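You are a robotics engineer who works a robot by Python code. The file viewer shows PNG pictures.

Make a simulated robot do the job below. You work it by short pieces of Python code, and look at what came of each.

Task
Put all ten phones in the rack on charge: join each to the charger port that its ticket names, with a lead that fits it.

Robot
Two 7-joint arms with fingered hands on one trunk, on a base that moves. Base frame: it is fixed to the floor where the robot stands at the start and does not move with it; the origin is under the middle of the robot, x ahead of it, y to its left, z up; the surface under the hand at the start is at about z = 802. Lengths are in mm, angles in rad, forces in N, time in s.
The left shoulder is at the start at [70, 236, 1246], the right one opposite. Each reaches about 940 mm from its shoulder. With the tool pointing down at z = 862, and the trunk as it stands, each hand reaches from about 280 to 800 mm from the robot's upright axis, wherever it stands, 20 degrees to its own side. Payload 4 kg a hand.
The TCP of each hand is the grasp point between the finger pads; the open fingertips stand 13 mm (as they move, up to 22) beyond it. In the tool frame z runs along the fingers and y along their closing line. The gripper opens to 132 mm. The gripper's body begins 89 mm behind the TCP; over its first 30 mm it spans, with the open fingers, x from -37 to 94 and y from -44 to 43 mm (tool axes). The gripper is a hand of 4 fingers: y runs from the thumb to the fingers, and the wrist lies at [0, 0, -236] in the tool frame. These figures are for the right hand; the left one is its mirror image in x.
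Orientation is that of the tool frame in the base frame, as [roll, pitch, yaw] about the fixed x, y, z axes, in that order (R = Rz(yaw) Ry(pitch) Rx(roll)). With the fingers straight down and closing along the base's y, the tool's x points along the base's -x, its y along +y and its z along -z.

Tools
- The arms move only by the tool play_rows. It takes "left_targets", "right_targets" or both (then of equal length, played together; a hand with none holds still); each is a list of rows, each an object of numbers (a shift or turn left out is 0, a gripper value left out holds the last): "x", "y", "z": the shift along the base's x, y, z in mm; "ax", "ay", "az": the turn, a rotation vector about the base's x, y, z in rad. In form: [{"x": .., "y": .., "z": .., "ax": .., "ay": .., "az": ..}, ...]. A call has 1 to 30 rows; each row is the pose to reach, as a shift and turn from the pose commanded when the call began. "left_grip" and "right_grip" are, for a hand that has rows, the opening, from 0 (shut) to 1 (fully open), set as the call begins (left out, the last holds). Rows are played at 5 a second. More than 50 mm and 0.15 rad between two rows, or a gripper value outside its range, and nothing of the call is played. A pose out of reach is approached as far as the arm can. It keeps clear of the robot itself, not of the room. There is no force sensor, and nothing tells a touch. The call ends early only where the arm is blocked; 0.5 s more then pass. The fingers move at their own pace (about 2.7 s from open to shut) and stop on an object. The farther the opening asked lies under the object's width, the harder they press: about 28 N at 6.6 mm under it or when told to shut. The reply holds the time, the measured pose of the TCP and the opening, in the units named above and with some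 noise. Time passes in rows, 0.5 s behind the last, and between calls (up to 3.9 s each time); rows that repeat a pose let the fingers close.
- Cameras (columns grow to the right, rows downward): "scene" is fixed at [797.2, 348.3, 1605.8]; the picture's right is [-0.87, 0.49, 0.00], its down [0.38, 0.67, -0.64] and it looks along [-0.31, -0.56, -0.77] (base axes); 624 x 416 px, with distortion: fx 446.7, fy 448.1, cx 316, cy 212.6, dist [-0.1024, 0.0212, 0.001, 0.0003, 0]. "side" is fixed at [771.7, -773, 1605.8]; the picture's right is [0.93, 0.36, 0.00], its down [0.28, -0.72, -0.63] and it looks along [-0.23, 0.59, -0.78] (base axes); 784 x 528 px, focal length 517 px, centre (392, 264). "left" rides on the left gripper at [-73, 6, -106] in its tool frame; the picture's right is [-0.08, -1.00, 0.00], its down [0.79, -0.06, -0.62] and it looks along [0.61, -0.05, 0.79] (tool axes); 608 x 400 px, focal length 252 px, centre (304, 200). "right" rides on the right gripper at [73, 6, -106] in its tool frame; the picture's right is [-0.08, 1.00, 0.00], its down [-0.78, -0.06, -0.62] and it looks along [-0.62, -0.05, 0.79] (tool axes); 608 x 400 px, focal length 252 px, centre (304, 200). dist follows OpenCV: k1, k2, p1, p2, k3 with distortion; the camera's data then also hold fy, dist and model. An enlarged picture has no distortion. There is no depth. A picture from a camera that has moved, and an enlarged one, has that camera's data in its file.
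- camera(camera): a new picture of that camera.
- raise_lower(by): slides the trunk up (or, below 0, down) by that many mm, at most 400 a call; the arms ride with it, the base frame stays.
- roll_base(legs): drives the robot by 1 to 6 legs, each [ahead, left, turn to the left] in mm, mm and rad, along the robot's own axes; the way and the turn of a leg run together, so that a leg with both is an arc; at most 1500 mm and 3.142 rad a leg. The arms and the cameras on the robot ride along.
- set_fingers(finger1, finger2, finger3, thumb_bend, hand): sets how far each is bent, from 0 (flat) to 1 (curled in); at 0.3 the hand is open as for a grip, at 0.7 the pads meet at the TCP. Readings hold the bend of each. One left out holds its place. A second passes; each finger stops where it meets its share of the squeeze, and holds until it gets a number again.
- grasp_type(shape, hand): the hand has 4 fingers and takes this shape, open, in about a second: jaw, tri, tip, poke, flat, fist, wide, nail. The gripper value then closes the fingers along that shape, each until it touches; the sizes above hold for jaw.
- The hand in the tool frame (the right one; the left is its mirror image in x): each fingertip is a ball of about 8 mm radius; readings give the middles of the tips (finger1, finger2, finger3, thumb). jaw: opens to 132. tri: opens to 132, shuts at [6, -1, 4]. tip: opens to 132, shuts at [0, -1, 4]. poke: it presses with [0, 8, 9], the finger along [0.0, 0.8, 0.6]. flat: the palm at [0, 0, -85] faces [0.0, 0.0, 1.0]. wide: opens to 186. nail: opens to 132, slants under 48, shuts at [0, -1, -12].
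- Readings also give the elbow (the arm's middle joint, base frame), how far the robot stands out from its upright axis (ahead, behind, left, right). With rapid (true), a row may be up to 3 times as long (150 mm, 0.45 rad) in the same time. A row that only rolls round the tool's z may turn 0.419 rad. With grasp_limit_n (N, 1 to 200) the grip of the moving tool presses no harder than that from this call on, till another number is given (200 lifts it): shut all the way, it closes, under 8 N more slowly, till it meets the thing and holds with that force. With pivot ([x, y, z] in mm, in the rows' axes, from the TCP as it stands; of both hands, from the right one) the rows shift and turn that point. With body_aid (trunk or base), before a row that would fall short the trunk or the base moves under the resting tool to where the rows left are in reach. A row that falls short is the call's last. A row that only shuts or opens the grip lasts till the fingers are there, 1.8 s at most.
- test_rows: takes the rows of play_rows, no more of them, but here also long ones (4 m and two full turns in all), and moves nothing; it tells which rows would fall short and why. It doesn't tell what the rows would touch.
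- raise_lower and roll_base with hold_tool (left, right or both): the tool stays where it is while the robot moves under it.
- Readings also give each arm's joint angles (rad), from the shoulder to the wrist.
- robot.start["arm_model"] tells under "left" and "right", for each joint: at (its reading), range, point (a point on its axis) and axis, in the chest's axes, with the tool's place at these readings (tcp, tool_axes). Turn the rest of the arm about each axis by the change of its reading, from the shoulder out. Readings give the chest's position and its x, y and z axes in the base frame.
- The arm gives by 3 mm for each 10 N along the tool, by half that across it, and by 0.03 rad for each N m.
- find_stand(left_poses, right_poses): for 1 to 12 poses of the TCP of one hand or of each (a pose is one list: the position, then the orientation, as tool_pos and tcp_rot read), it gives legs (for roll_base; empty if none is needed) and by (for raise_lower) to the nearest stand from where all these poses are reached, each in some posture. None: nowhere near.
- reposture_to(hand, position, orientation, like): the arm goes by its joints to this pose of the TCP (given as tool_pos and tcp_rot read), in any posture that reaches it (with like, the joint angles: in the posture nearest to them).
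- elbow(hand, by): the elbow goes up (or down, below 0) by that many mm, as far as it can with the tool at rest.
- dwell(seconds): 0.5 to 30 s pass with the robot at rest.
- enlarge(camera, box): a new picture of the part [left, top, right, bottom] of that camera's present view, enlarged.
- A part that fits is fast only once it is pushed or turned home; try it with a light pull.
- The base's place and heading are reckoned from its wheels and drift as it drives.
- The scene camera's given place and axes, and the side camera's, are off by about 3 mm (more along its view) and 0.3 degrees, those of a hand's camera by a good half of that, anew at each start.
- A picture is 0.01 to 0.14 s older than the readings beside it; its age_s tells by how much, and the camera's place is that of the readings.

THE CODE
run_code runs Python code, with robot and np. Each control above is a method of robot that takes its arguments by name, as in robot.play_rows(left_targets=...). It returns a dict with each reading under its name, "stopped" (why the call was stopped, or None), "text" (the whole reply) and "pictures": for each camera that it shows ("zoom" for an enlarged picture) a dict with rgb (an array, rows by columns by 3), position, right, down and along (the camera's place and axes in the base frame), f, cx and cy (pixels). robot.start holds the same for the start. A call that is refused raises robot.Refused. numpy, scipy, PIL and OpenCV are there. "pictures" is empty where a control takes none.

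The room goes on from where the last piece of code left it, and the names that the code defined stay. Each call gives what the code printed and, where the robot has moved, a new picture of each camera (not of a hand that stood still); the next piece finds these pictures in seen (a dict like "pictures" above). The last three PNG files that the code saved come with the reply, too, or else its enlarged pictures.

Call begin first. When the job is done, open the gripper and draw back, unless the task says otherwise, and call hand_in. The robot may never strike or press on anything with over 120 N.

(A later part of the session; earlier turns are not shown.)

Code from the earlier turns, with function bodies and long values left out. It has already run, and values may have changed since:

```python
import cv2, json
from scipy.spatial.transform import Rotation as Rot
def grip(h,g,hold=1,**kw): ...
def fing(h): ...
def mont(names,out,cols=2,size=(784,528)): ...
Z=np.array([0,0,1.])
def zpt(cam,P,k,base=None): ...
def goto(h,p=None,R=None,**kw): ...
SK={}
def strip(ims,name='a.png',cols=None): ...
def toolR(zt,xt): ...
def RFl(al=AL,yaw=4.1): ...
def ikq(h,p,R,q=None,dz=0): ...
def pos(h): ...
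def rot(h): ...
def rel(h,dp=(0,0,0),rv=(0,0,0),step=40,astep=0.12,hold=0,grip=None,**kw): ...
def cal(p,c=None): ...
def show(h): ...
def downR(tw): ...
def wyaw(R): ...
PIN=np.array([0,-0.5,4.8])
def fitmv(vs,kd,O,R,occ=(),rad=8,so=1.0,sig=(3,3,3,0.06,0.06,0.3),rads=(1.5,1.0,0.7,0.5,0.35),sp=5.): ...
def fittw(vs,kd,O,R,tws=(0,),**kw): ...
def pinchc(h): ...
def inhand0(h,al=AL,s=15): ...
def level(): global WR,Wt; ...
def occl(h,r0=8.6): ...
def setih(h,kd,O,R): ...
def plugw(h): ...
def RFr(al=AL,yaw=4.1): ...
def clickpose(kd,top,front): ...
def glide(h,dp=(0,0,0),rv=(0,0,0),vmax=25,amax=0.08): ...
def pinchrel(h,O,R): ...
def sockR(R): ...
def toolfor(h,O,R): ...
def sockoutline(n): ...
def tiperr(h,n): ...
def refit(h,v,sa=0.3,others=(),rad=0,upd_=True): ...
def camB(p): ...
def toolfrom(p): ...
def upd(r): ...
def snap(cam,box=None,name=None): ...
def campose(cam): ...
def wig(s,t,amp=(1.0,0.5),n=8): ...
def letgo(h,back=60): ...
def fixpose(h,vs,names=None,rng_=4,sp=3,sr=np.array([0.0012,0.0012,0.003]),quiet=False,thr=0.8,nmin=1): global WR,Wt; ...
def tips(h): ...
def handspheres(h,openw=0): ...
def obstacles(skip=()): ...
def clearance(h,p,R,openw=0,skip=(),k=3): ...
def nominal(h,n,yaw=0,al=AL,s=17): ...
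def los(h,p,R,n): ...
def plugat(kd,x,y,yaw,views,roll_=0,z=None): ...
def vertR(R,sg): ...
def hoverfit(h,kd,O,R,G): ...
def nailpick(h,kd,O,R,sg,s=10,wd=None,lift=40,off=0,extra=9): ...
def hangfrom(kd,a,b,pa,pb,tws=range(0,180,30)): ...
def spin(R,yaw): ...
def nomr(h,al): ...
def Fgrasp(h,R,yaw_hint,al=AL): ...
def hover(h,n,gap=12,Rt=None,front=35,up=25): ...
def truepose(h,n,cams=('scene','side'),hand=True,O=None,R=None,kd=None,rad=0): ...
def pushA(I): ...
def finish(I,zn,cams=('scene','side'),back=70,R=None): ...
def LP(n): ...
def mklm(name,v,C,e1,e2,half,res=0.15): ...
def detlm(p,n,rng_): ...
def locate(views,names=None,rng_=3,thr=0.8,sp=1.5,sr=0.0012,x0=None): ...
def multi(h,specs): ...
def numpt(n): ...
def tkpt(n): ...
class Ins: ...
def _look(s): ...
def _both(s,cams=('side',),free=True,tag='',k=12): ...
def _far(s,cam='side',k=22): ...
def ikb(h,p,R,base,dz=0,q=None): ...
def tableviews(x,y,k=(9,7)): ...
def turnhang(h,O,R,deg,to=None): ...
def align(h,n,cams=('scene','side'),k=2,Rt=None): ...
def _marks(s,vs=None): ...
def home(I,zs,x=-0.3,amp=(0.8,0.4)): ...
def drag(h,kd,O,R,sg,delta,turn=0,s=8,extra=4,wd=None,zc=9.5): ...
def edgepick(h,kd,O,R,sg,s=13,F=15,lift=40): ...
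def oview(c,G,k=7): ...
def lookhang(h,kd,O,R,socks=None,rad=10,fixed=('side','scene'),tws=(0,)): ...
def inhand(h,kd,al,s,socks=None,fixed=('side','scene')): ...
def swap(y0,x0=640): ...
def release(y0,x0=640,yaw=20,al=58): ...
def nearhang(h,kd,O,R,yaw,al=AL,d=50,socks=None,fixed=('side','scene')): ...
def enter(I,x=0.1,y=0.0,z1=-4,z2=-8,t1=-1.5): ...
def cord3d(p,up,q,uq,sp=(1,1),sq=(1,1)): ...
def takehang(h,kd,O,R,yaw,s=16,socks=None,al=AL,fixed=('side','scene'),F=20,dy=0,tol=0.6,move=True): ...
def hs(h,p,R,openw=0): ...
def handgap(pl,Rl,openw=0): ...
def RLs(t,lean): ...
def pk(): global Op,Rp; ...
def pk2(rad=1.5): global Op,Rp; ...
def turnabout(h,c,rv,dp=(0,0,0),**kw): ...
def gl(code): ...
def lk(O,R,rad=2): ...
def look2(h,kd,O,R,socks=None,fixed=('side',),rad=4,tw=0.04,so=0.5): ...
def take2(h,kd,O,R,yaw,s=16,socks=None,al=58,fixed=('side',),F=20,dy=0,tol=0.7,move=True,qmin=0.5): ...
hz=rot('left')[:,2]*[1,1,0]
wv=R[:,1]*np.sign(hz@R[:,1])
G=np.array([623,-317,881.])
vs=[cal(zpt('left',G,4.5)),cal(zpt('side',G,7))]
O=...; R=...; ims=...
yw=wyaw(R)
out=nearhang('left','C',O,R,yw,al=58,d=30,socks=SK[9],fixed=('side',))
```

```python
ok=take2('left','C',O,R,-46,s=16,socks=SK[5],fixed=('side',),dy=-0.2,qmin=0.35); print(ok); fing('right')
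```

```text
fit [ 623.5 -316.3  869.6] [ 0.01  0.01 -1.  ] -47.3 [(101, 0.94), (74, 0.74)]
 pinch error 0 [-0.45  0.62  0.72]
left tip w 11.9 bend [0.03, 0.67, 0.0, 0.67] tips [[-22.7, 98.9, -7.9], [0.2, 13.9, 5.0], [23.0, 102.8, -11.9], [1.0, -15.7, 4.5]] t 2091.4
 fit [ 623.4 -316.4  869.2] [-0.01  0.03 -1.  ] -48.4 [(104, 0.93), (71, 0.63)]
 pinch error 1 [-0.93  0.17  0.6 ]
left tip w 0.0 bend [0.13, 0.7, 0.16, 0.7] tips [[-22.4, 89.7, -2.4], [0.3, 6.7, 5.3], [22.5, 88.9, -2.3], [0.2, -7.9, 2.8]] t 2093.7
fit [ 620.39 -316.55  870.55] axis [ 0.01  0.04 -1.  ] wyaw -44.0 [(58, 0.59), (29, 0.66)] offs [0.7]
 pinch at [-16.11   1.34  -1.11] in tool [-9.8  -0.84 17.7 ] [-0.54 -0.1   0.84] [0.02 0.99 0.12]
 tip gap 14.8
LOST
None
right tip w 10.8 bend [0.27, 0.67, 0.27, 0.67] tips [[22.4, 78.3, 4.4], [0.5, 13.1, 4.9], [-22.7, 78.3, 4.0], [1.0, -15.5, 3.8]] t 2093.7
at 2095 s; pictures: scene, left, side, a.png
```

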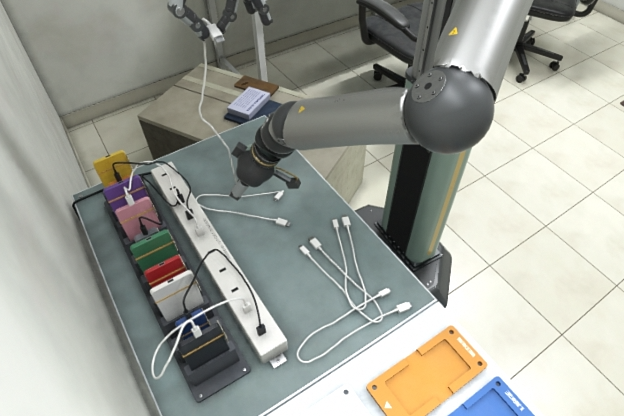

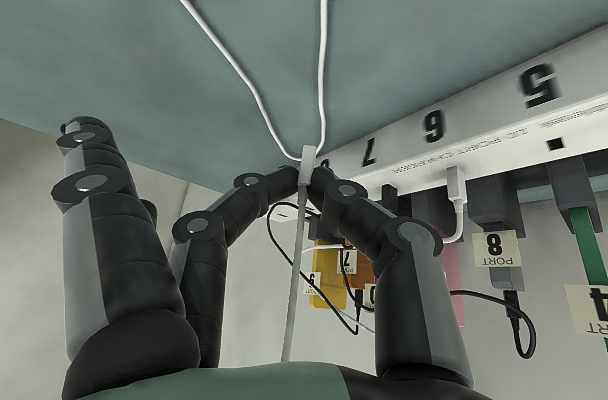

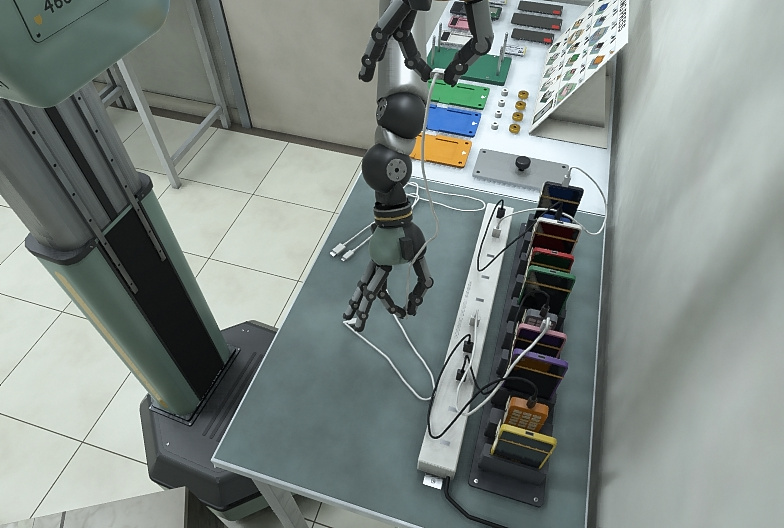

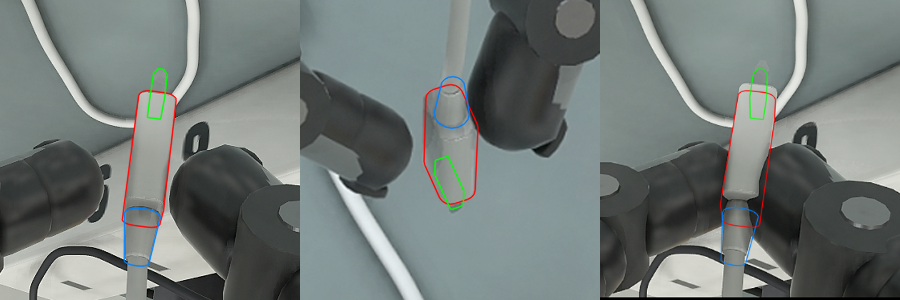

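```python
ims=inhand('left','C',58,16,fixed=('side',))
hz=rot('left')[:,2]*[1,1,0]; hz/=np.linalg.norm(hz)
rel('left',-hz*10+[0,0,10],step=4,hold=3); fing('left'); ims+=inhand('left','C',58,16,fixed=('side',))
rel('left',hz*20,step=4,hold=3); fing('left'); ims+=inhand('left','C',58,16,fixed=('side',))
strip(ims,cols=2)
```

```text
fit [ 619.77 -314.77  869.67] axis [-0.03  0.03 -1.  ] wyaw -44.2 [(65, 0.8), (29, 0.66)] offs [0.2]
 pinch at [-17.12   2.55   0.21] in tool [-11.72  -1.6   17.5 ] [-0.56 -0.06  0.83] [0.03 0.99 0.1 ]
left tip w 0.0 bend [0.1, 0.7, 0.18, 0.7] tips [[-22.9, 93.1, -4.9], [-0.1, 7.7, 4.5], [23.0, 87.5, -1.7], [-0.3, -8.7, 3.9]] t 2103.3
fit [ 613.66 -305.38  879.74] axis [-0.04  0.05 -1.  ] wyaw -44.7 [(67, 0.85), (31, 0.68)] offs [0.4]
 pinch at [-17.06   3.01   0.21] in tool [-12.25  -1.6   17.  ] [-0.57 -0.07  0.82] [0.02 1.   0.09]
left tip w 0.0 bend [0.1, 0.7, 0.18, 0.7] tips [[-22.9, 93.1, -4.9], [-0.1, 7.7, 4.5], [23.0, 87.5, -1.7], [-0.3, -8.7, 3.9]] t 2106.9
fit [ 624.62 -321.71  880.05] axis [-0.02  0.02 -1.  ] wyaw -49.4 [(68, 0.88), (30, 0.5)] offs [1.7]
 pinch at [-16.75   4.17  -0.23] in tool [-12.65  -1.31  16.52] [-0.55 -0.06  0.84] [-0.04  1.    0.04]
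at 2108 s; pictures: scene, left, side, a.png
```

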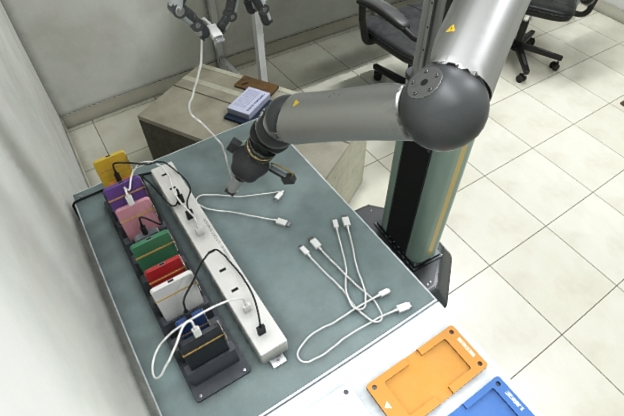

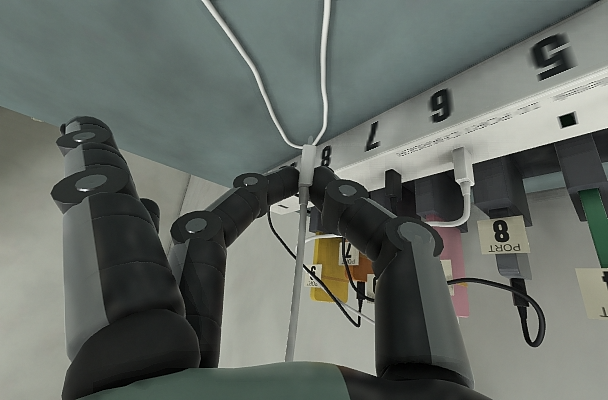

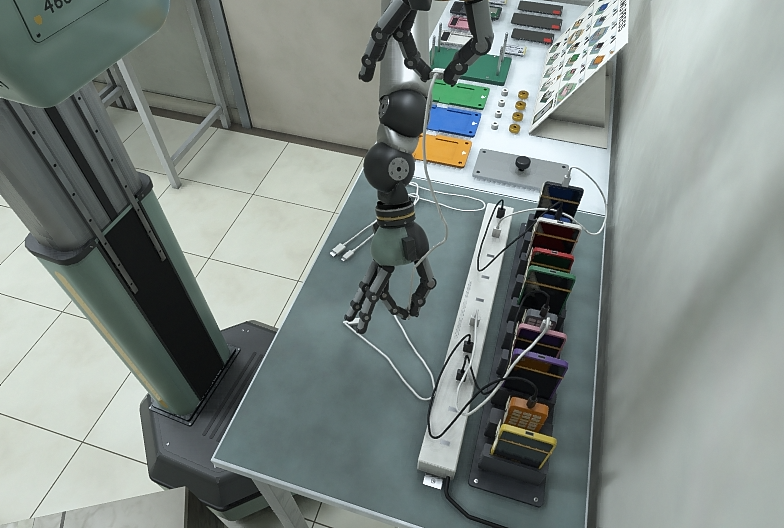

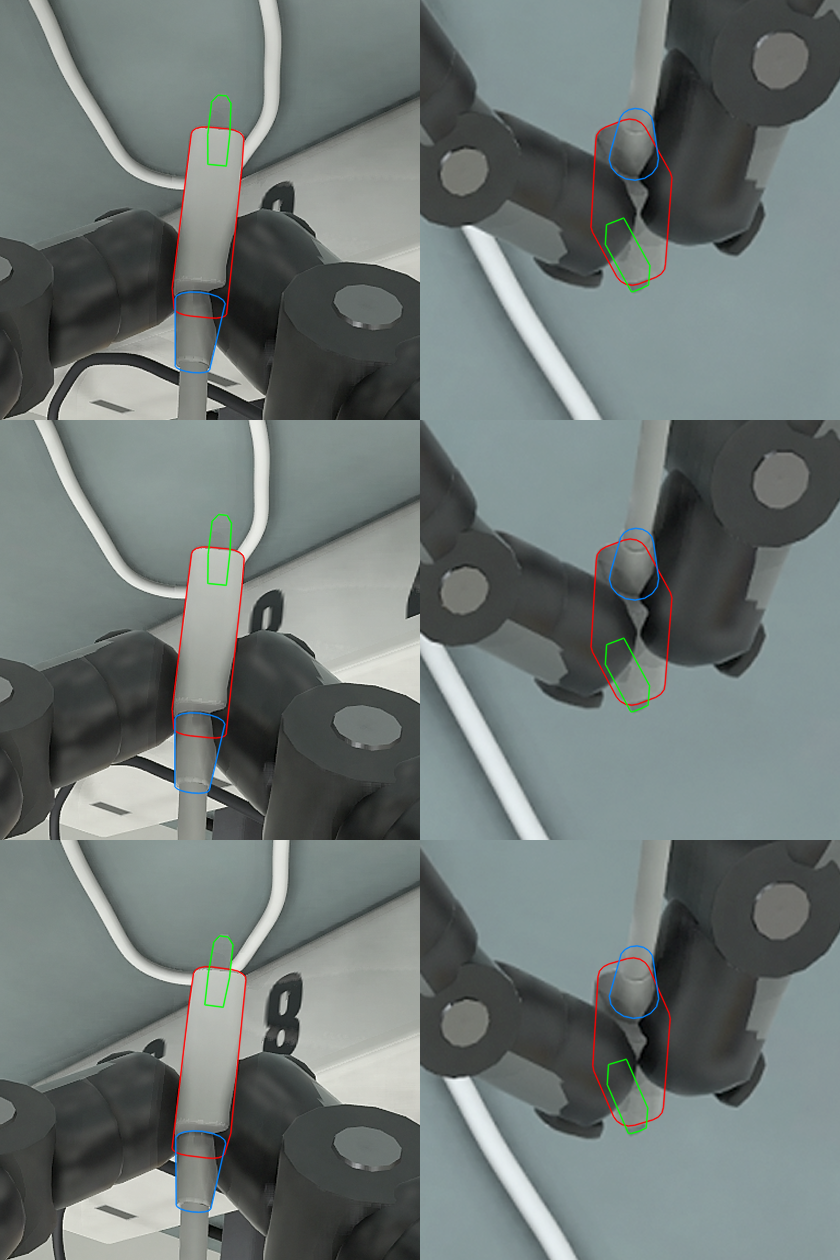

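```python
rel('left',-hz*10,step=4,hold=2)
grip('left',0.0,hold=3,grasp_limit_n=10); fing('left'); grip('left',0.0,hold=3,grasp_limit_n=20); upd(robot.set_fingers(finger1=0.0,finger3=0.0,hand='left')); fing('left')
ims=inhand('left','C',58,16,socks=SK[5],fixed=('side',)); upd(robot.dwell(seconds=4)); fing('left')
ims+=inhand('left','C',58,16,socks=SK[5],fixed=('side','scene')); strip(ims)
```

```text
left tip w 0.0 bend [0.15, 0.7, 0.24, 0.7] tips [[-22.6, 89.9, -2.1], [-0.1, 7.7, 4.5], [23.0, 80.7, 3.3], [0.3, -7.9, 4.4]] t 2115.1
left fingers w 96.3 bend [0.03, 0.7, 0.01, 0.7] tips [[-22.5, 101.4, -11.0], [-0.1, 7.7, 4.5], [23.1, 103.3, -12.0], [-0.1, -7.2, 3.0]] t 2117.2
fit [ 619.05 -312.36  879.93] axis [-0.01  0.08 -1.  ] wyaw -43.9 [(68, 0.9), (26, 0.65)] offs [0.5]
 pinch at [-16.68   4.18  -0.43] in tool [-13.    -1.49  16.01] [-0.57 -0.11  0.81] [0.01 0.99 0.14]
left fingers w 96.6 bend [0.03, 0.7, 0.0, 0.7] tips [[-22.5, 101.4, -11.0], [-0.1, 7.7, 4.5], [23.1, 103.3, -12.0], [-0.1, -7.2, 3.0]] t 2121.2
fit [ 619.59 -312.91  878.61] axis [-0.    0.07 -1.  ] wyaw -43.5 [(66, 0.85), (27, 0.52), (48, 0.15)] offs [1.7, 2.7]
 pinch at [-17.91   3.49  -0.42] in tool [-13.02  -1.6   17.55] [-0.57 -0.1   0.82] [0.02 0.99 0.14]
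at 2121 s; pictures: scene, left, side
```

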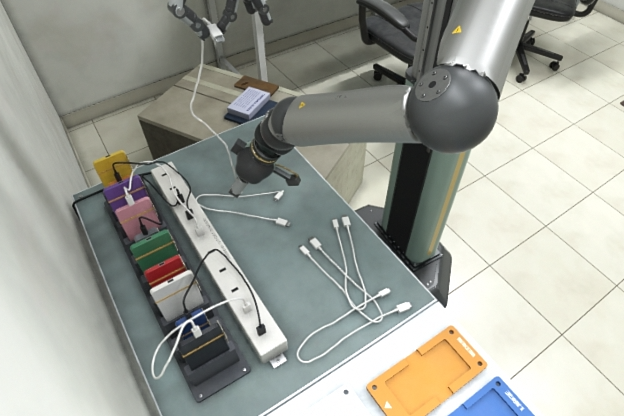

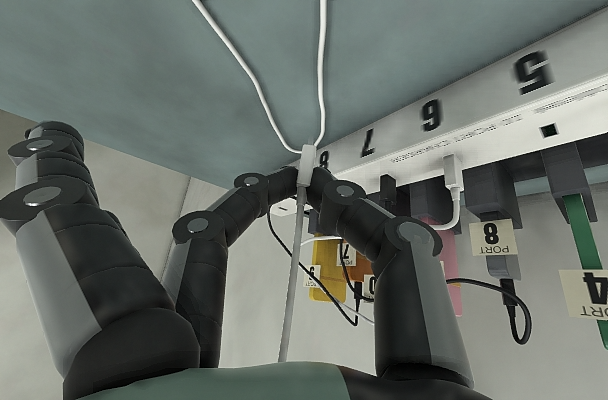

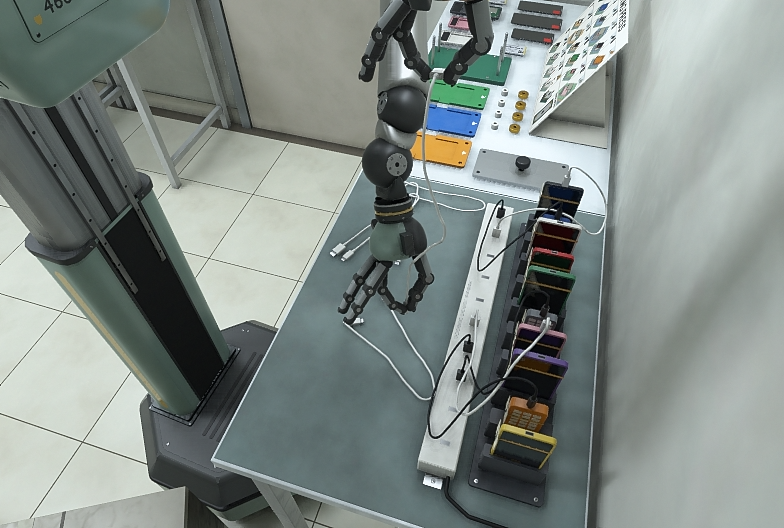

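```python
rel('left',[0,0,-10],step=4,hold=2)
upd(robot.grasp_type(shape='tip',hand='left')) if False else None
grip('left',10.5/132,hold=8,grasp_limit_n=200); fing('left'); upd(robot.dwell(seconds=1.5))
G=np.array([622.6,-316,881.]); w=multi('left',[(G,3.6),(SK[5],2)]); fixpose('left',w[1:],rng_=6,sr=np.array([0.001,0.001,0.0012])); vs=[cal(w[0]),cal(zpt('side',G,7))]
O,R,ims=fittw(vs,'C',np.array([622.6,-315.5,870.]),downR(-46),tws=(-20,0,20),so=0.5,rad=4,sp=10,occ=occl('left'),sig=(3,3,3,0.06,0.06,0.2))
print(pinchrel('left',O,R),R[:,1]@hz); strip(ims)
```

```text
left tip w 10.8 bend [0.02, 0.67, 0.01, 0.67] tips [[-23.1, 101.6, -11.9], [1.0, 13.3, 5.1], [23.1, 102.6, -12.2], [0.3, -15.2, 4.2]] t 2124.9
fixpose [-0.33 -0.58 -0.69] [-0.  0. -0.] 0.0 [5] 
fit [ 621.61 -316.45  866.93] axis [ 0.01  0.01 -1.  ] wyaw -47.1 [(101, 0.86), (61, 0.69)] offs [1.1]
[-19.74   0.91   0.03] 0.9922956153683506
at 2127 s; pictures: scene, left, side, a.png
```

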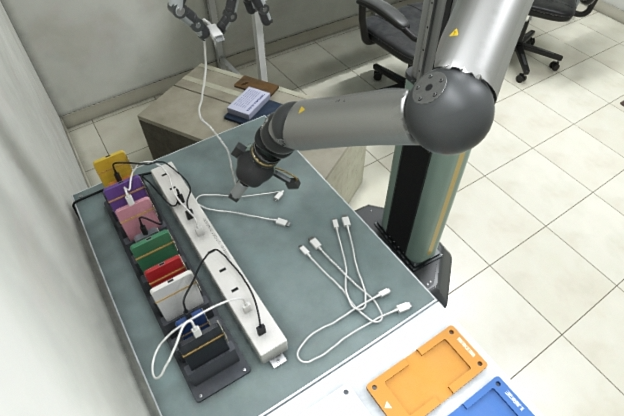

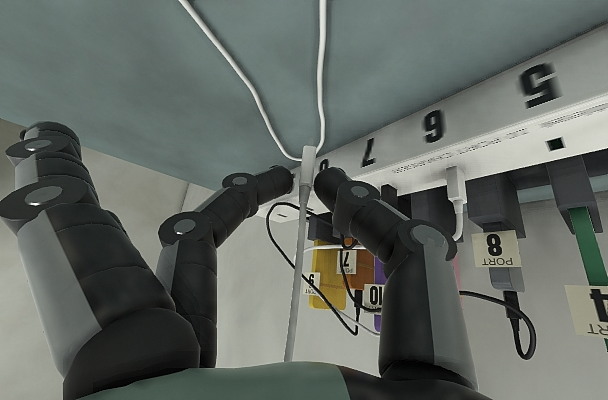

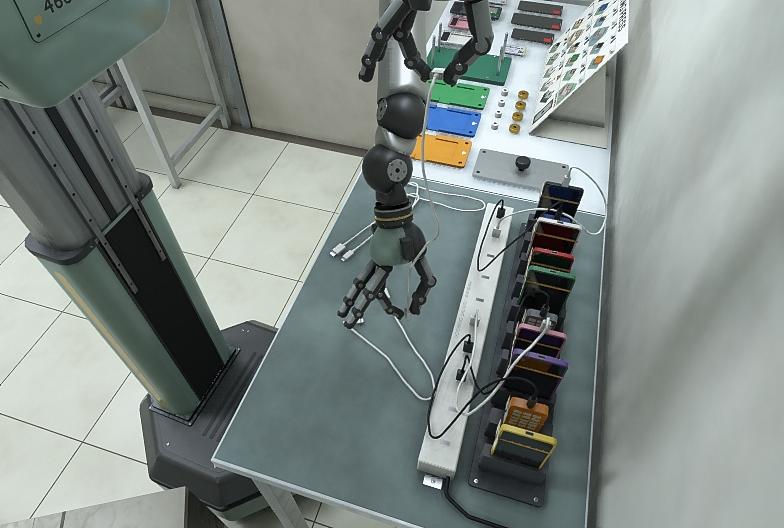

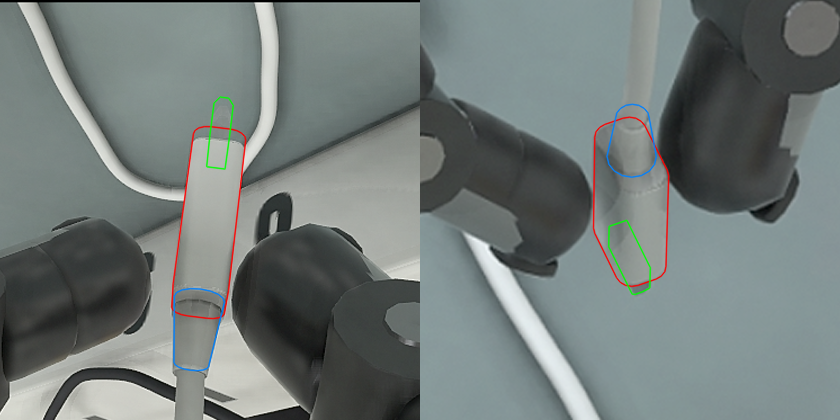

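```python
rel('left',[0,0,-4.0]-1.6*hz-1.0*rot('left')[:,1],hold=3); upd(robot.dwell(seconds=1))
O,R,q,ims=look2('left','C',O+[0,0,1.3],R,SK[5],('side',),rad=2); print(pinchrel('left',O,R))
grip('left',3.0/132,hold=6); fing('left'); ims+=inhand('left','C',58,14.5,socks=SK[5],fixed=('side',))
strip([cv2.resize(x,(420,420)) for x in ims])
```

```text
fit [ 622.2 -316.7  868. ] [ 0.    0.02 -1.  ] -47.2 [(104, 0.94), (62, 0.79)]
[-14.65  -1.69  -0.9 ]
left tip w 3.3 bend [0.22, 0.7, 0.16, 0.69] tips [[-23.0, 82.9, 1.8], [0.5, 9.0, 4.7], [22.8, 86.6, -0.3], [-0.7, -9.9, 3.1]] t 2130.7
fit [ 622.26 -315.88  868.62] axis [ 0.02  0.03 -1.  ] wyaw -45.3 [(62, 0.87), (47, 0.79)] offs [0.2]
 pinch at [-13.62  -0.65  -1.06] in tool [-6.67 -0.74 16.74] [-0.53 -0.09  0.84] [0.   0.99 0.11]
at 2131 s; pictures: scene, left, side, a.png
```

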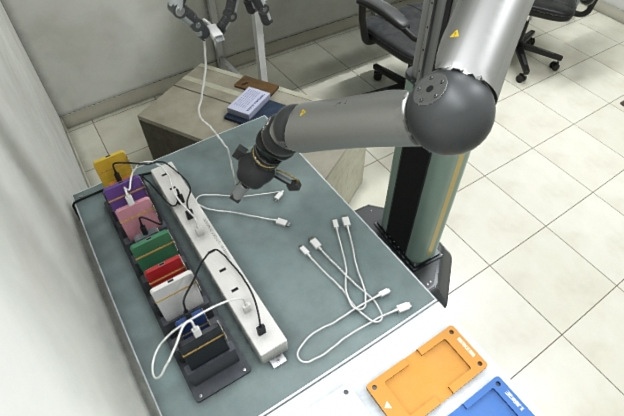

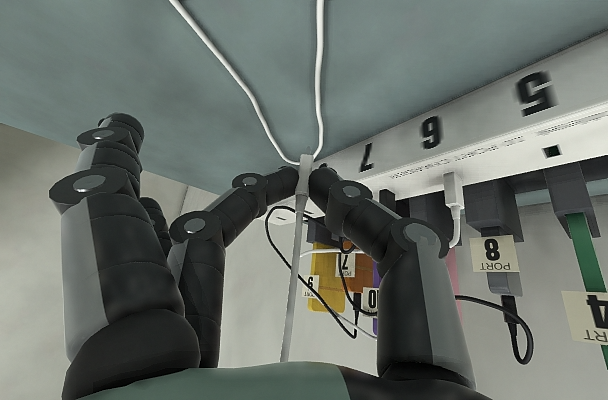

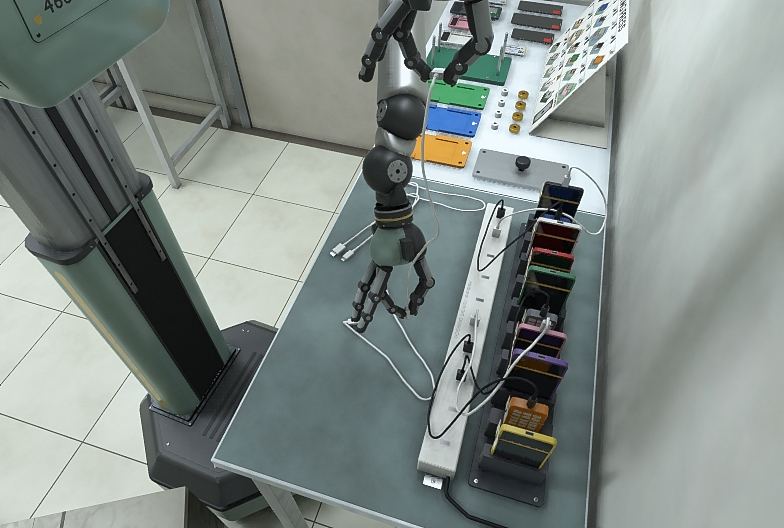

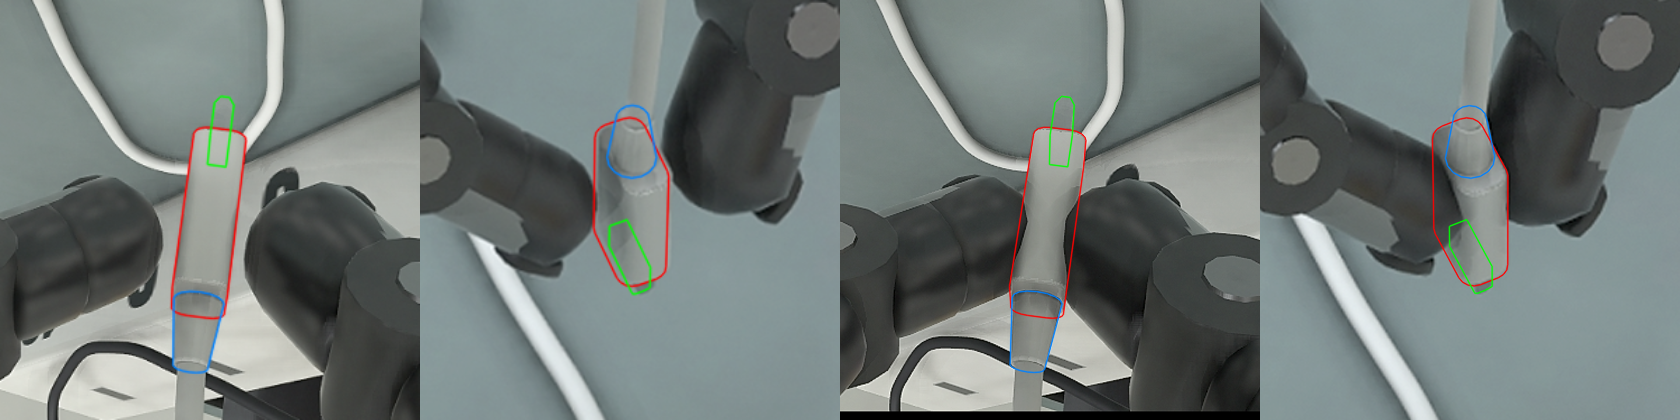

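```python
ims=[]
for F_ in (10,20):
    grip('left',0.0,hold=4,grasp_limit_n=F_); fing('left'); ims+=inhand('left','C',58,14,socks=SK[5],fixed=('side',))
upd(robot.set_fingers(finger1=0.0,finger3=0.0,hand='left')); upd(robot.dwell(seconds=2)); fing('left'); ims+=inhand('left','C',58,14,socks=SK[5],fixed=('side',)); level()
strip(ims,cols=2)
```

```text
left tip w 3.8 bend [0.26, 0.7, 0.23, 0.69] tips [[-22.8, 78.0, 4.0], [-0.3, 8.7, 3.4], [23.6, 81.0, 3.1], [-0.7, -9.9, 3.1]] t 2131.9
fit [ 621.66 -315.84  869.05] axis [ 0.01  0.02 -1.  ] wyaw -46.5 [(65, 0.91), (47, 0.83)] offs [0.4]
 pinch at [-13.2   -0.3   -1.22] in tool [-6.77 -0.37 16.2 ] [-0.53 -0.08  0.84] [-0.01  1.    0.09]
left tip w 4.4 bend [0.26, 0.7, 0.26, 0.69] tips [[-22.8, 78.0, 4.0], [-0.3, 8.7, 3.4], [22.8, 77.7, 3.0], [0.3, -9.6, 2.2]] t 2132.8
fit [ 621.19 -315.42  868.38] axis [ 0.02  0.02 -1.  ] wyaw -46.5 [(62, 0.81), (41, 0.66)] offs [0.5]
 pinch at [-13.84   0.41  -1.41] in tool [-7.66 -0.3  16.42] [-0.53 -0.09  0.85] [-0.02  1.    0.1 ]
left fingers w 100.2 bend [0.01, 0.7, 0.01, 0.69] tips [[-22.5, 102.8, -12.7], [-0.3, 8.7, 3.4], [23.0, 103.6, -13.2], [0.3, -9.6, 2.2]] t 2135.7
fit [ 621.17 -315.46  868.36] axis [ 0.02  0.02 -1.  ] wyaw -46.5 [(64, 0.8), (41, 0.66)] offs [0.5]
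 pinch at [-13.88   0.42  -1.43] in tool [-7.67 -0.28 16.46] [-0.53 -0.09  0.85] [-0.01  1.    0.09]
at 2136 s; pictures: scene, left, side, a.png
```

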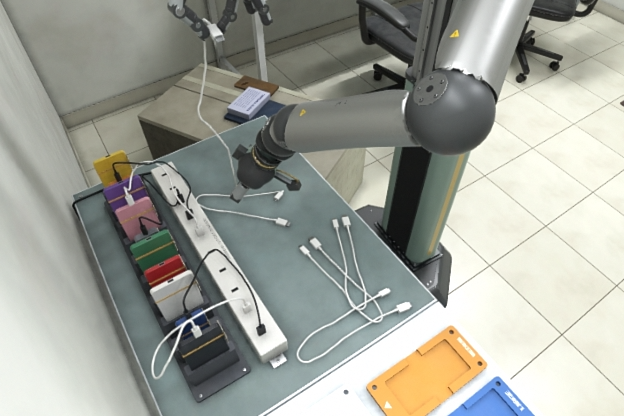

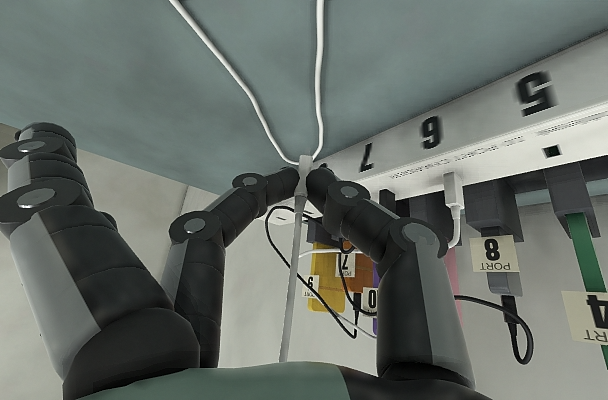

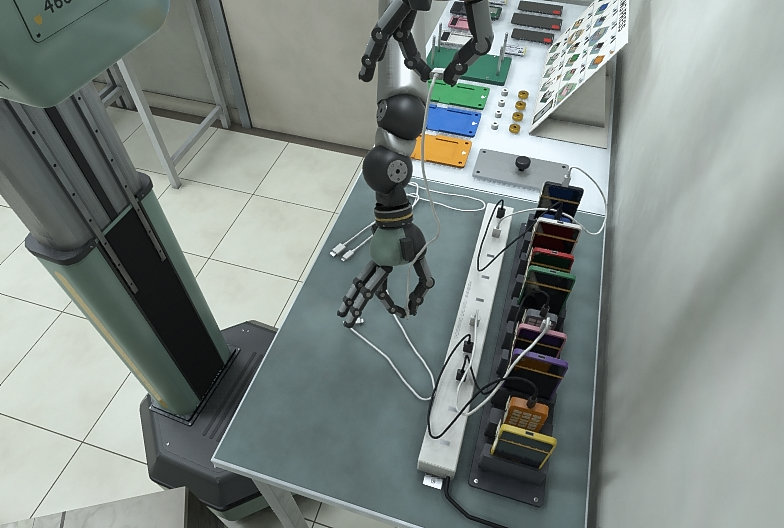

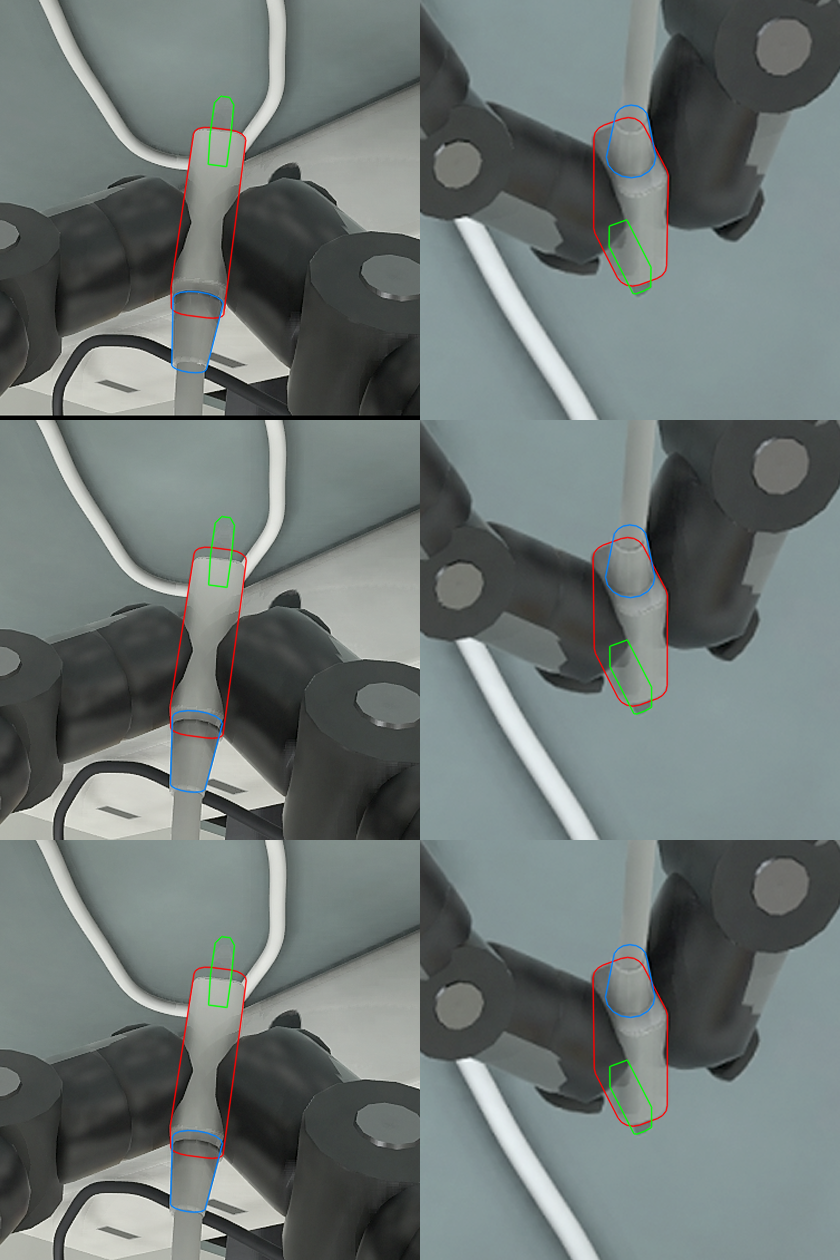

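```python
def swap2(y0,x0,xr=(-0.8,0.6,0)):
    Rv=toolR(-Z,np.array(xr,float)); rv=Rot.from_matrix(Rv@rot('right').T).as_rotvec()
    rl=Rot.from_matrix(RFl(58,-80)@rot('left').T).as_rotvec()
    glide('left',np.array([x0,y0,pos('left')[2]+40])-pos('left'),rl,vmax=30,amax=0.1)
    glide('right',np.array([x0+5,y0-245,1170])-pos('right'),rv,vmax=35,amax=0.14)
    glide('left',np.array([x0,y0,1275])-pos('left'),vmax=40); fing('right')
    glide('right',np.array([x0+5,y0-190,990])-pos('right'),vmax=40)
    glide('right',np.array([x0+5,y0-125,935])-pos('right'),vmax=20); fing('right'); show('right'); show('left')
swap2(-370,625)
```

```text
right tip w 10.8 bend [0.27, 0.67, 0.27, 0.67] tips [[22.4, 78.3, 4.4], [-0.4, 14.3, 5.2], [-22.7, 78.3, 4.0], [1.0, -15.5, 3.8]] t 2145.6
right tip w 10.8 bend [0.27, 0.67, 0.27, 0.67] tips [[22.4, 78.3, 4.4], [-0.4, 14.3, 5.2], [-22.7, 78.3, 4.0], [-0.4, -14.1, 4.0]] t 2149.9
right pos [ 630.3 -494.9  936.7] z [ 0. -0. -1.] x [-0.8  0.6 -0. ] w 10.8 q [ 1.48  0.44 -2.13  1.6  -0.98 -0.1   1.81] elb [ 522. -708. 1414.] t 2149.9
left pos [ 625.  -369.5 1276.8] z [ 0.09 -0.52 -0.85] x [ 0.15 -0.83  0.53] w 100.0 q [ 1.81  0.61 -1.59  2.   -1.02  0.2   0.11] elb [ 501.   57. 1528.] t 2149.9
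at 2150 s; pictures: scene, right, left, side
```

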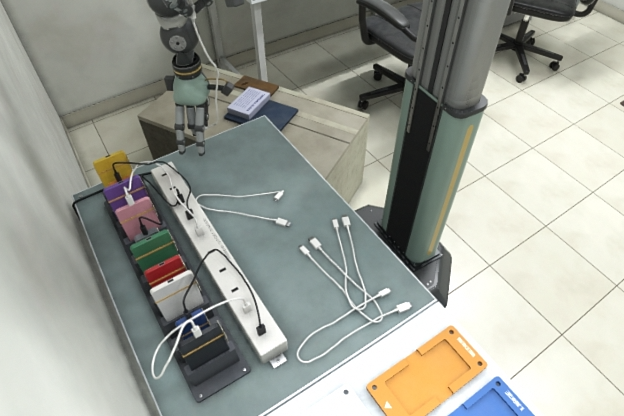

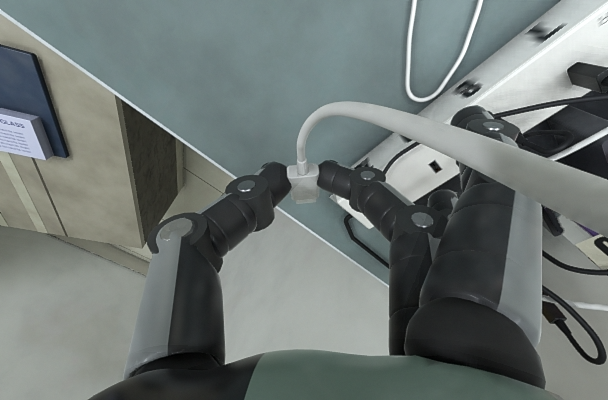

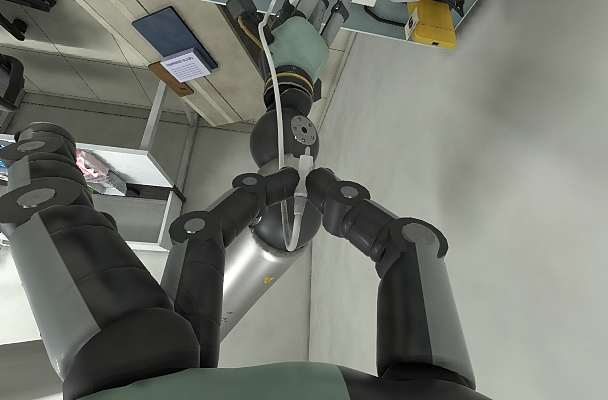

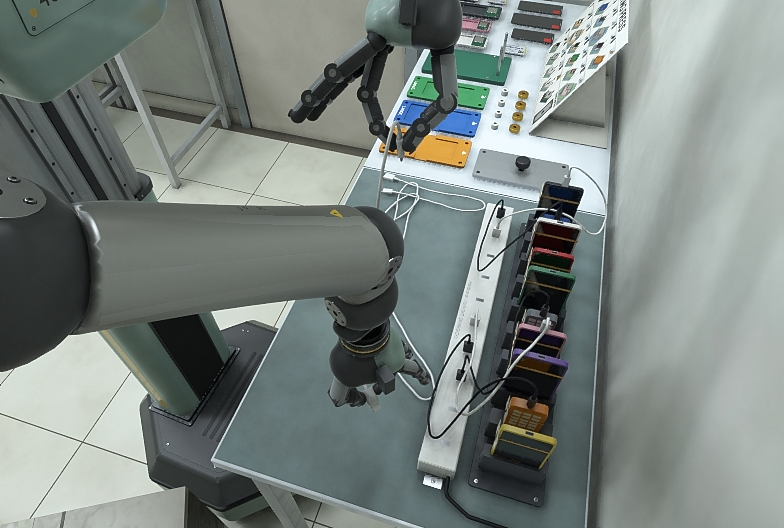

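```python
glide('right',(0,15,0),Z*np.radians(-38),vmax=10,amax=0.12); show('right')
grip('right',0.3,hold=6,grasp_limit_n=200)
rel('right',(0,-75,25),step=15)
r=goto('right',[550,-560,990],RFr(58,20),step=25,astep=0.13); show('right')
glide('left',(20,0,15)); upd(robot.dwell(seconds=4))
HP=np.array([645,-395,900.]); a=cal(zpt('side',HP,3.5)); b=cal(zpt('scene',HP,3.5)); mont([a,b],'a.png')
```

```text
right pos [ 626.6 -478.2  934.6] z [-0. -0. -1.] x [-0.26  0.97 -0.  ] w 10.8 q [ 1.41  0.43 -2.01  1.57 -1.06 -0.15  2.44] elb [ 525. -704. 1391.] t 2151.5
right pos [ 549.6 -560.7  989.9] z [ 0.5   0.18 -0.85] x [-0.8  -0.29 -0.53] w 38.7 q [ 1.3   1.14 -2.16  2.29 -0.26 -0.84  0.17] elb [ 357. -890. 1394.] t 2159.8
at 2166 s; pictures: scene, right, left, side, a.png
```

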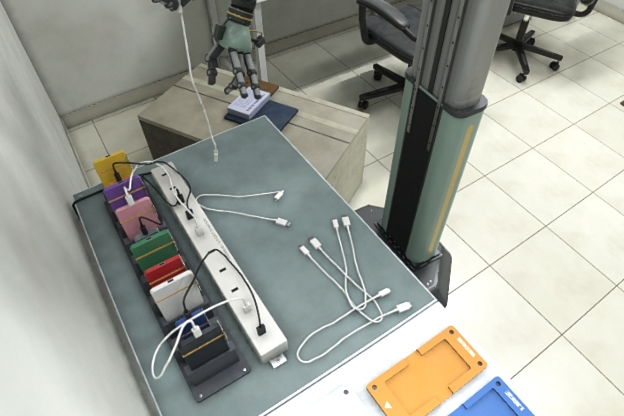

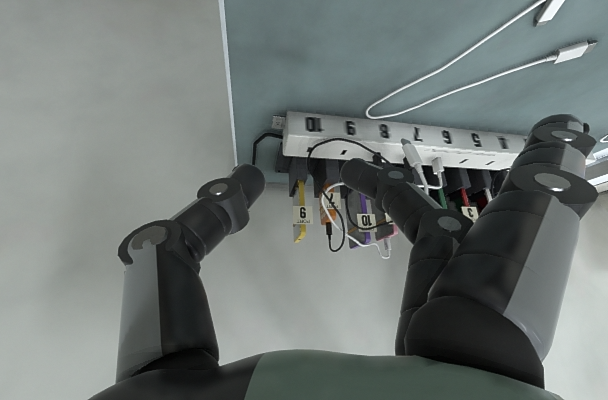

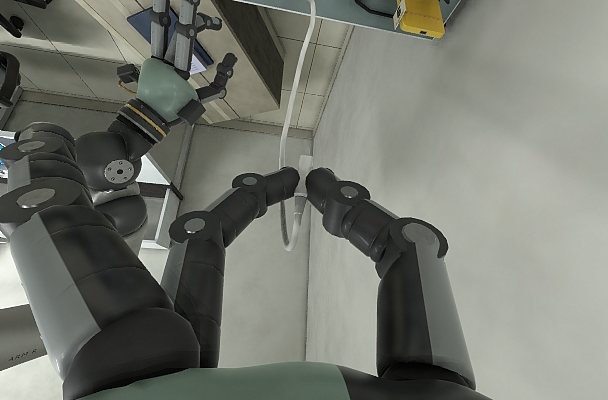

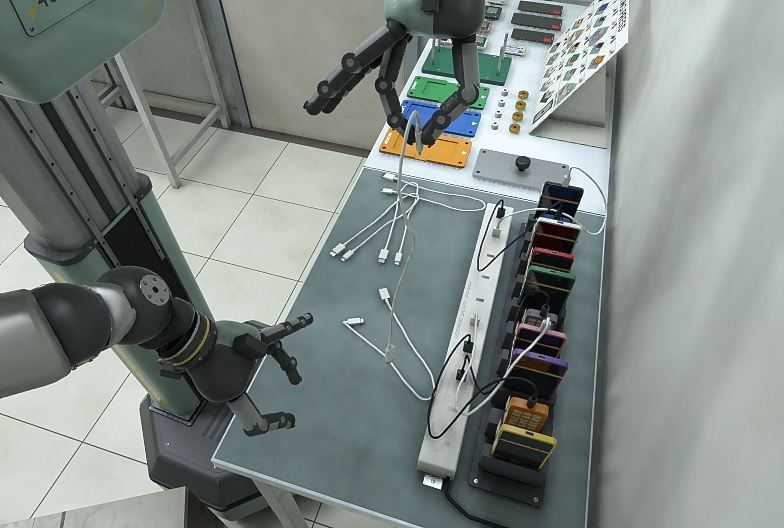

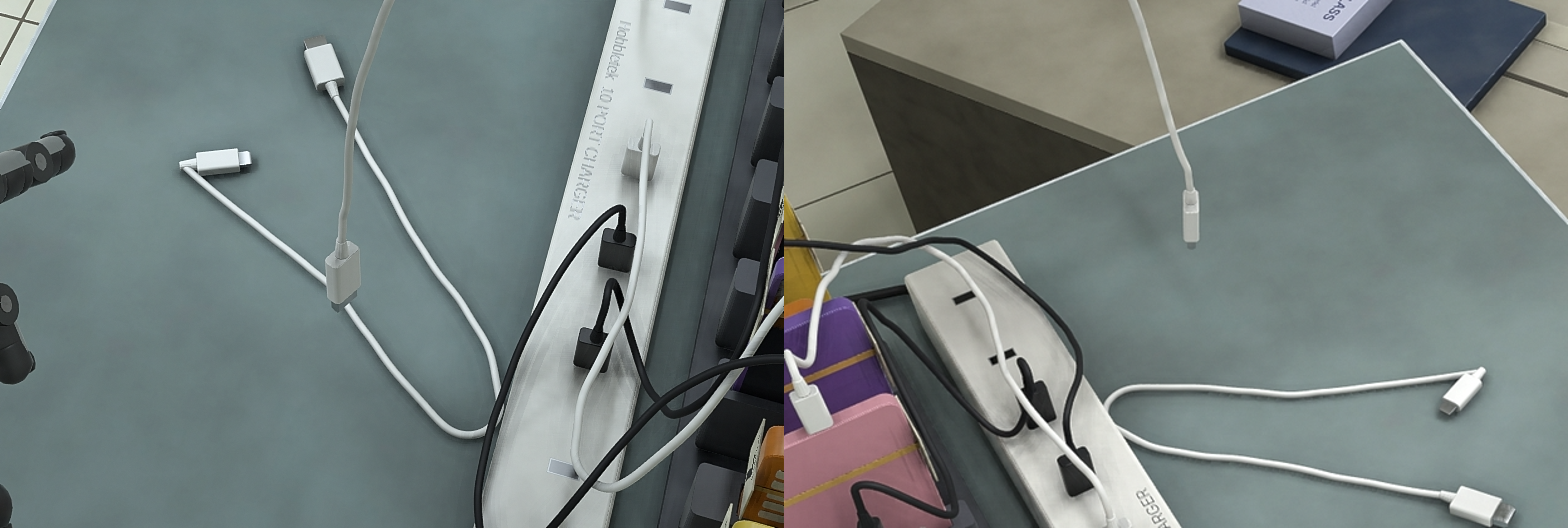

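```python
O,R,ims=hangfrom('A',a,b,(343,274),(407,215)); upd(robot.dwell(seconds=3))
O,R,ims=lookhang(None,'A',O,R,rad=6,tws=(-10,0,10)); yw=wyaw(R); print(yw)
Rg=Fgrasp('right',R,yw,58); G=O-17*R[:,0]; print(ikq('right',G-Rg@PIN,Rg)[1:],clearance('right',G-Rg@PIN,Rg,26))
out=nearhang('right','A',O,R,yw,al=58,d=32,socks=SK[5],fixed=('side','scene'))
if out: O2,R2,i2=out; strip(ims+i2,cols=3)
```

```text
fit [ 630.6  -416.16  900.55] axis [ 0.1  -0.15 -0.98] wyaw 67.3 [(99, 0.73), (102, 0.77)] offs [0.3]
fit [ 630.7  -416.16  900.1 ] axis [ 0.1  -0.17 -0.98] wyaw 67.3 [(100, 0.85), (99, 0.92)] offs [0.1]
67.2927443903838
(np.float64(0.0), 0.64, array([ 430., -773., 1276.])) [(86.9, 'thumb', 'charger'), (92.2, 'thumb', '8_sr'), (92.4, 'thumb', '8_plug')]
right pos [ 614.7 -445.2  923.2] z [ 0.2   0.37 -0.91] x [-0.28 -0.87 -0.42] w 38.7 q [ 1.36  0.67 -2.14  1.8  -0.46 -0.28 -0.3 ] elb [ 480. -782. 1376.] t 2172.7
fit [ 633.2  -416.24  900.18] axis [ 0.1  -0.17 -0.98] wyaw 66.7 [(117, 0.71), (100, 0.78), (99, 0.94)] offs [0.4, 0.3]
at 2174 s; pictures: scene, right, side, a.png
```

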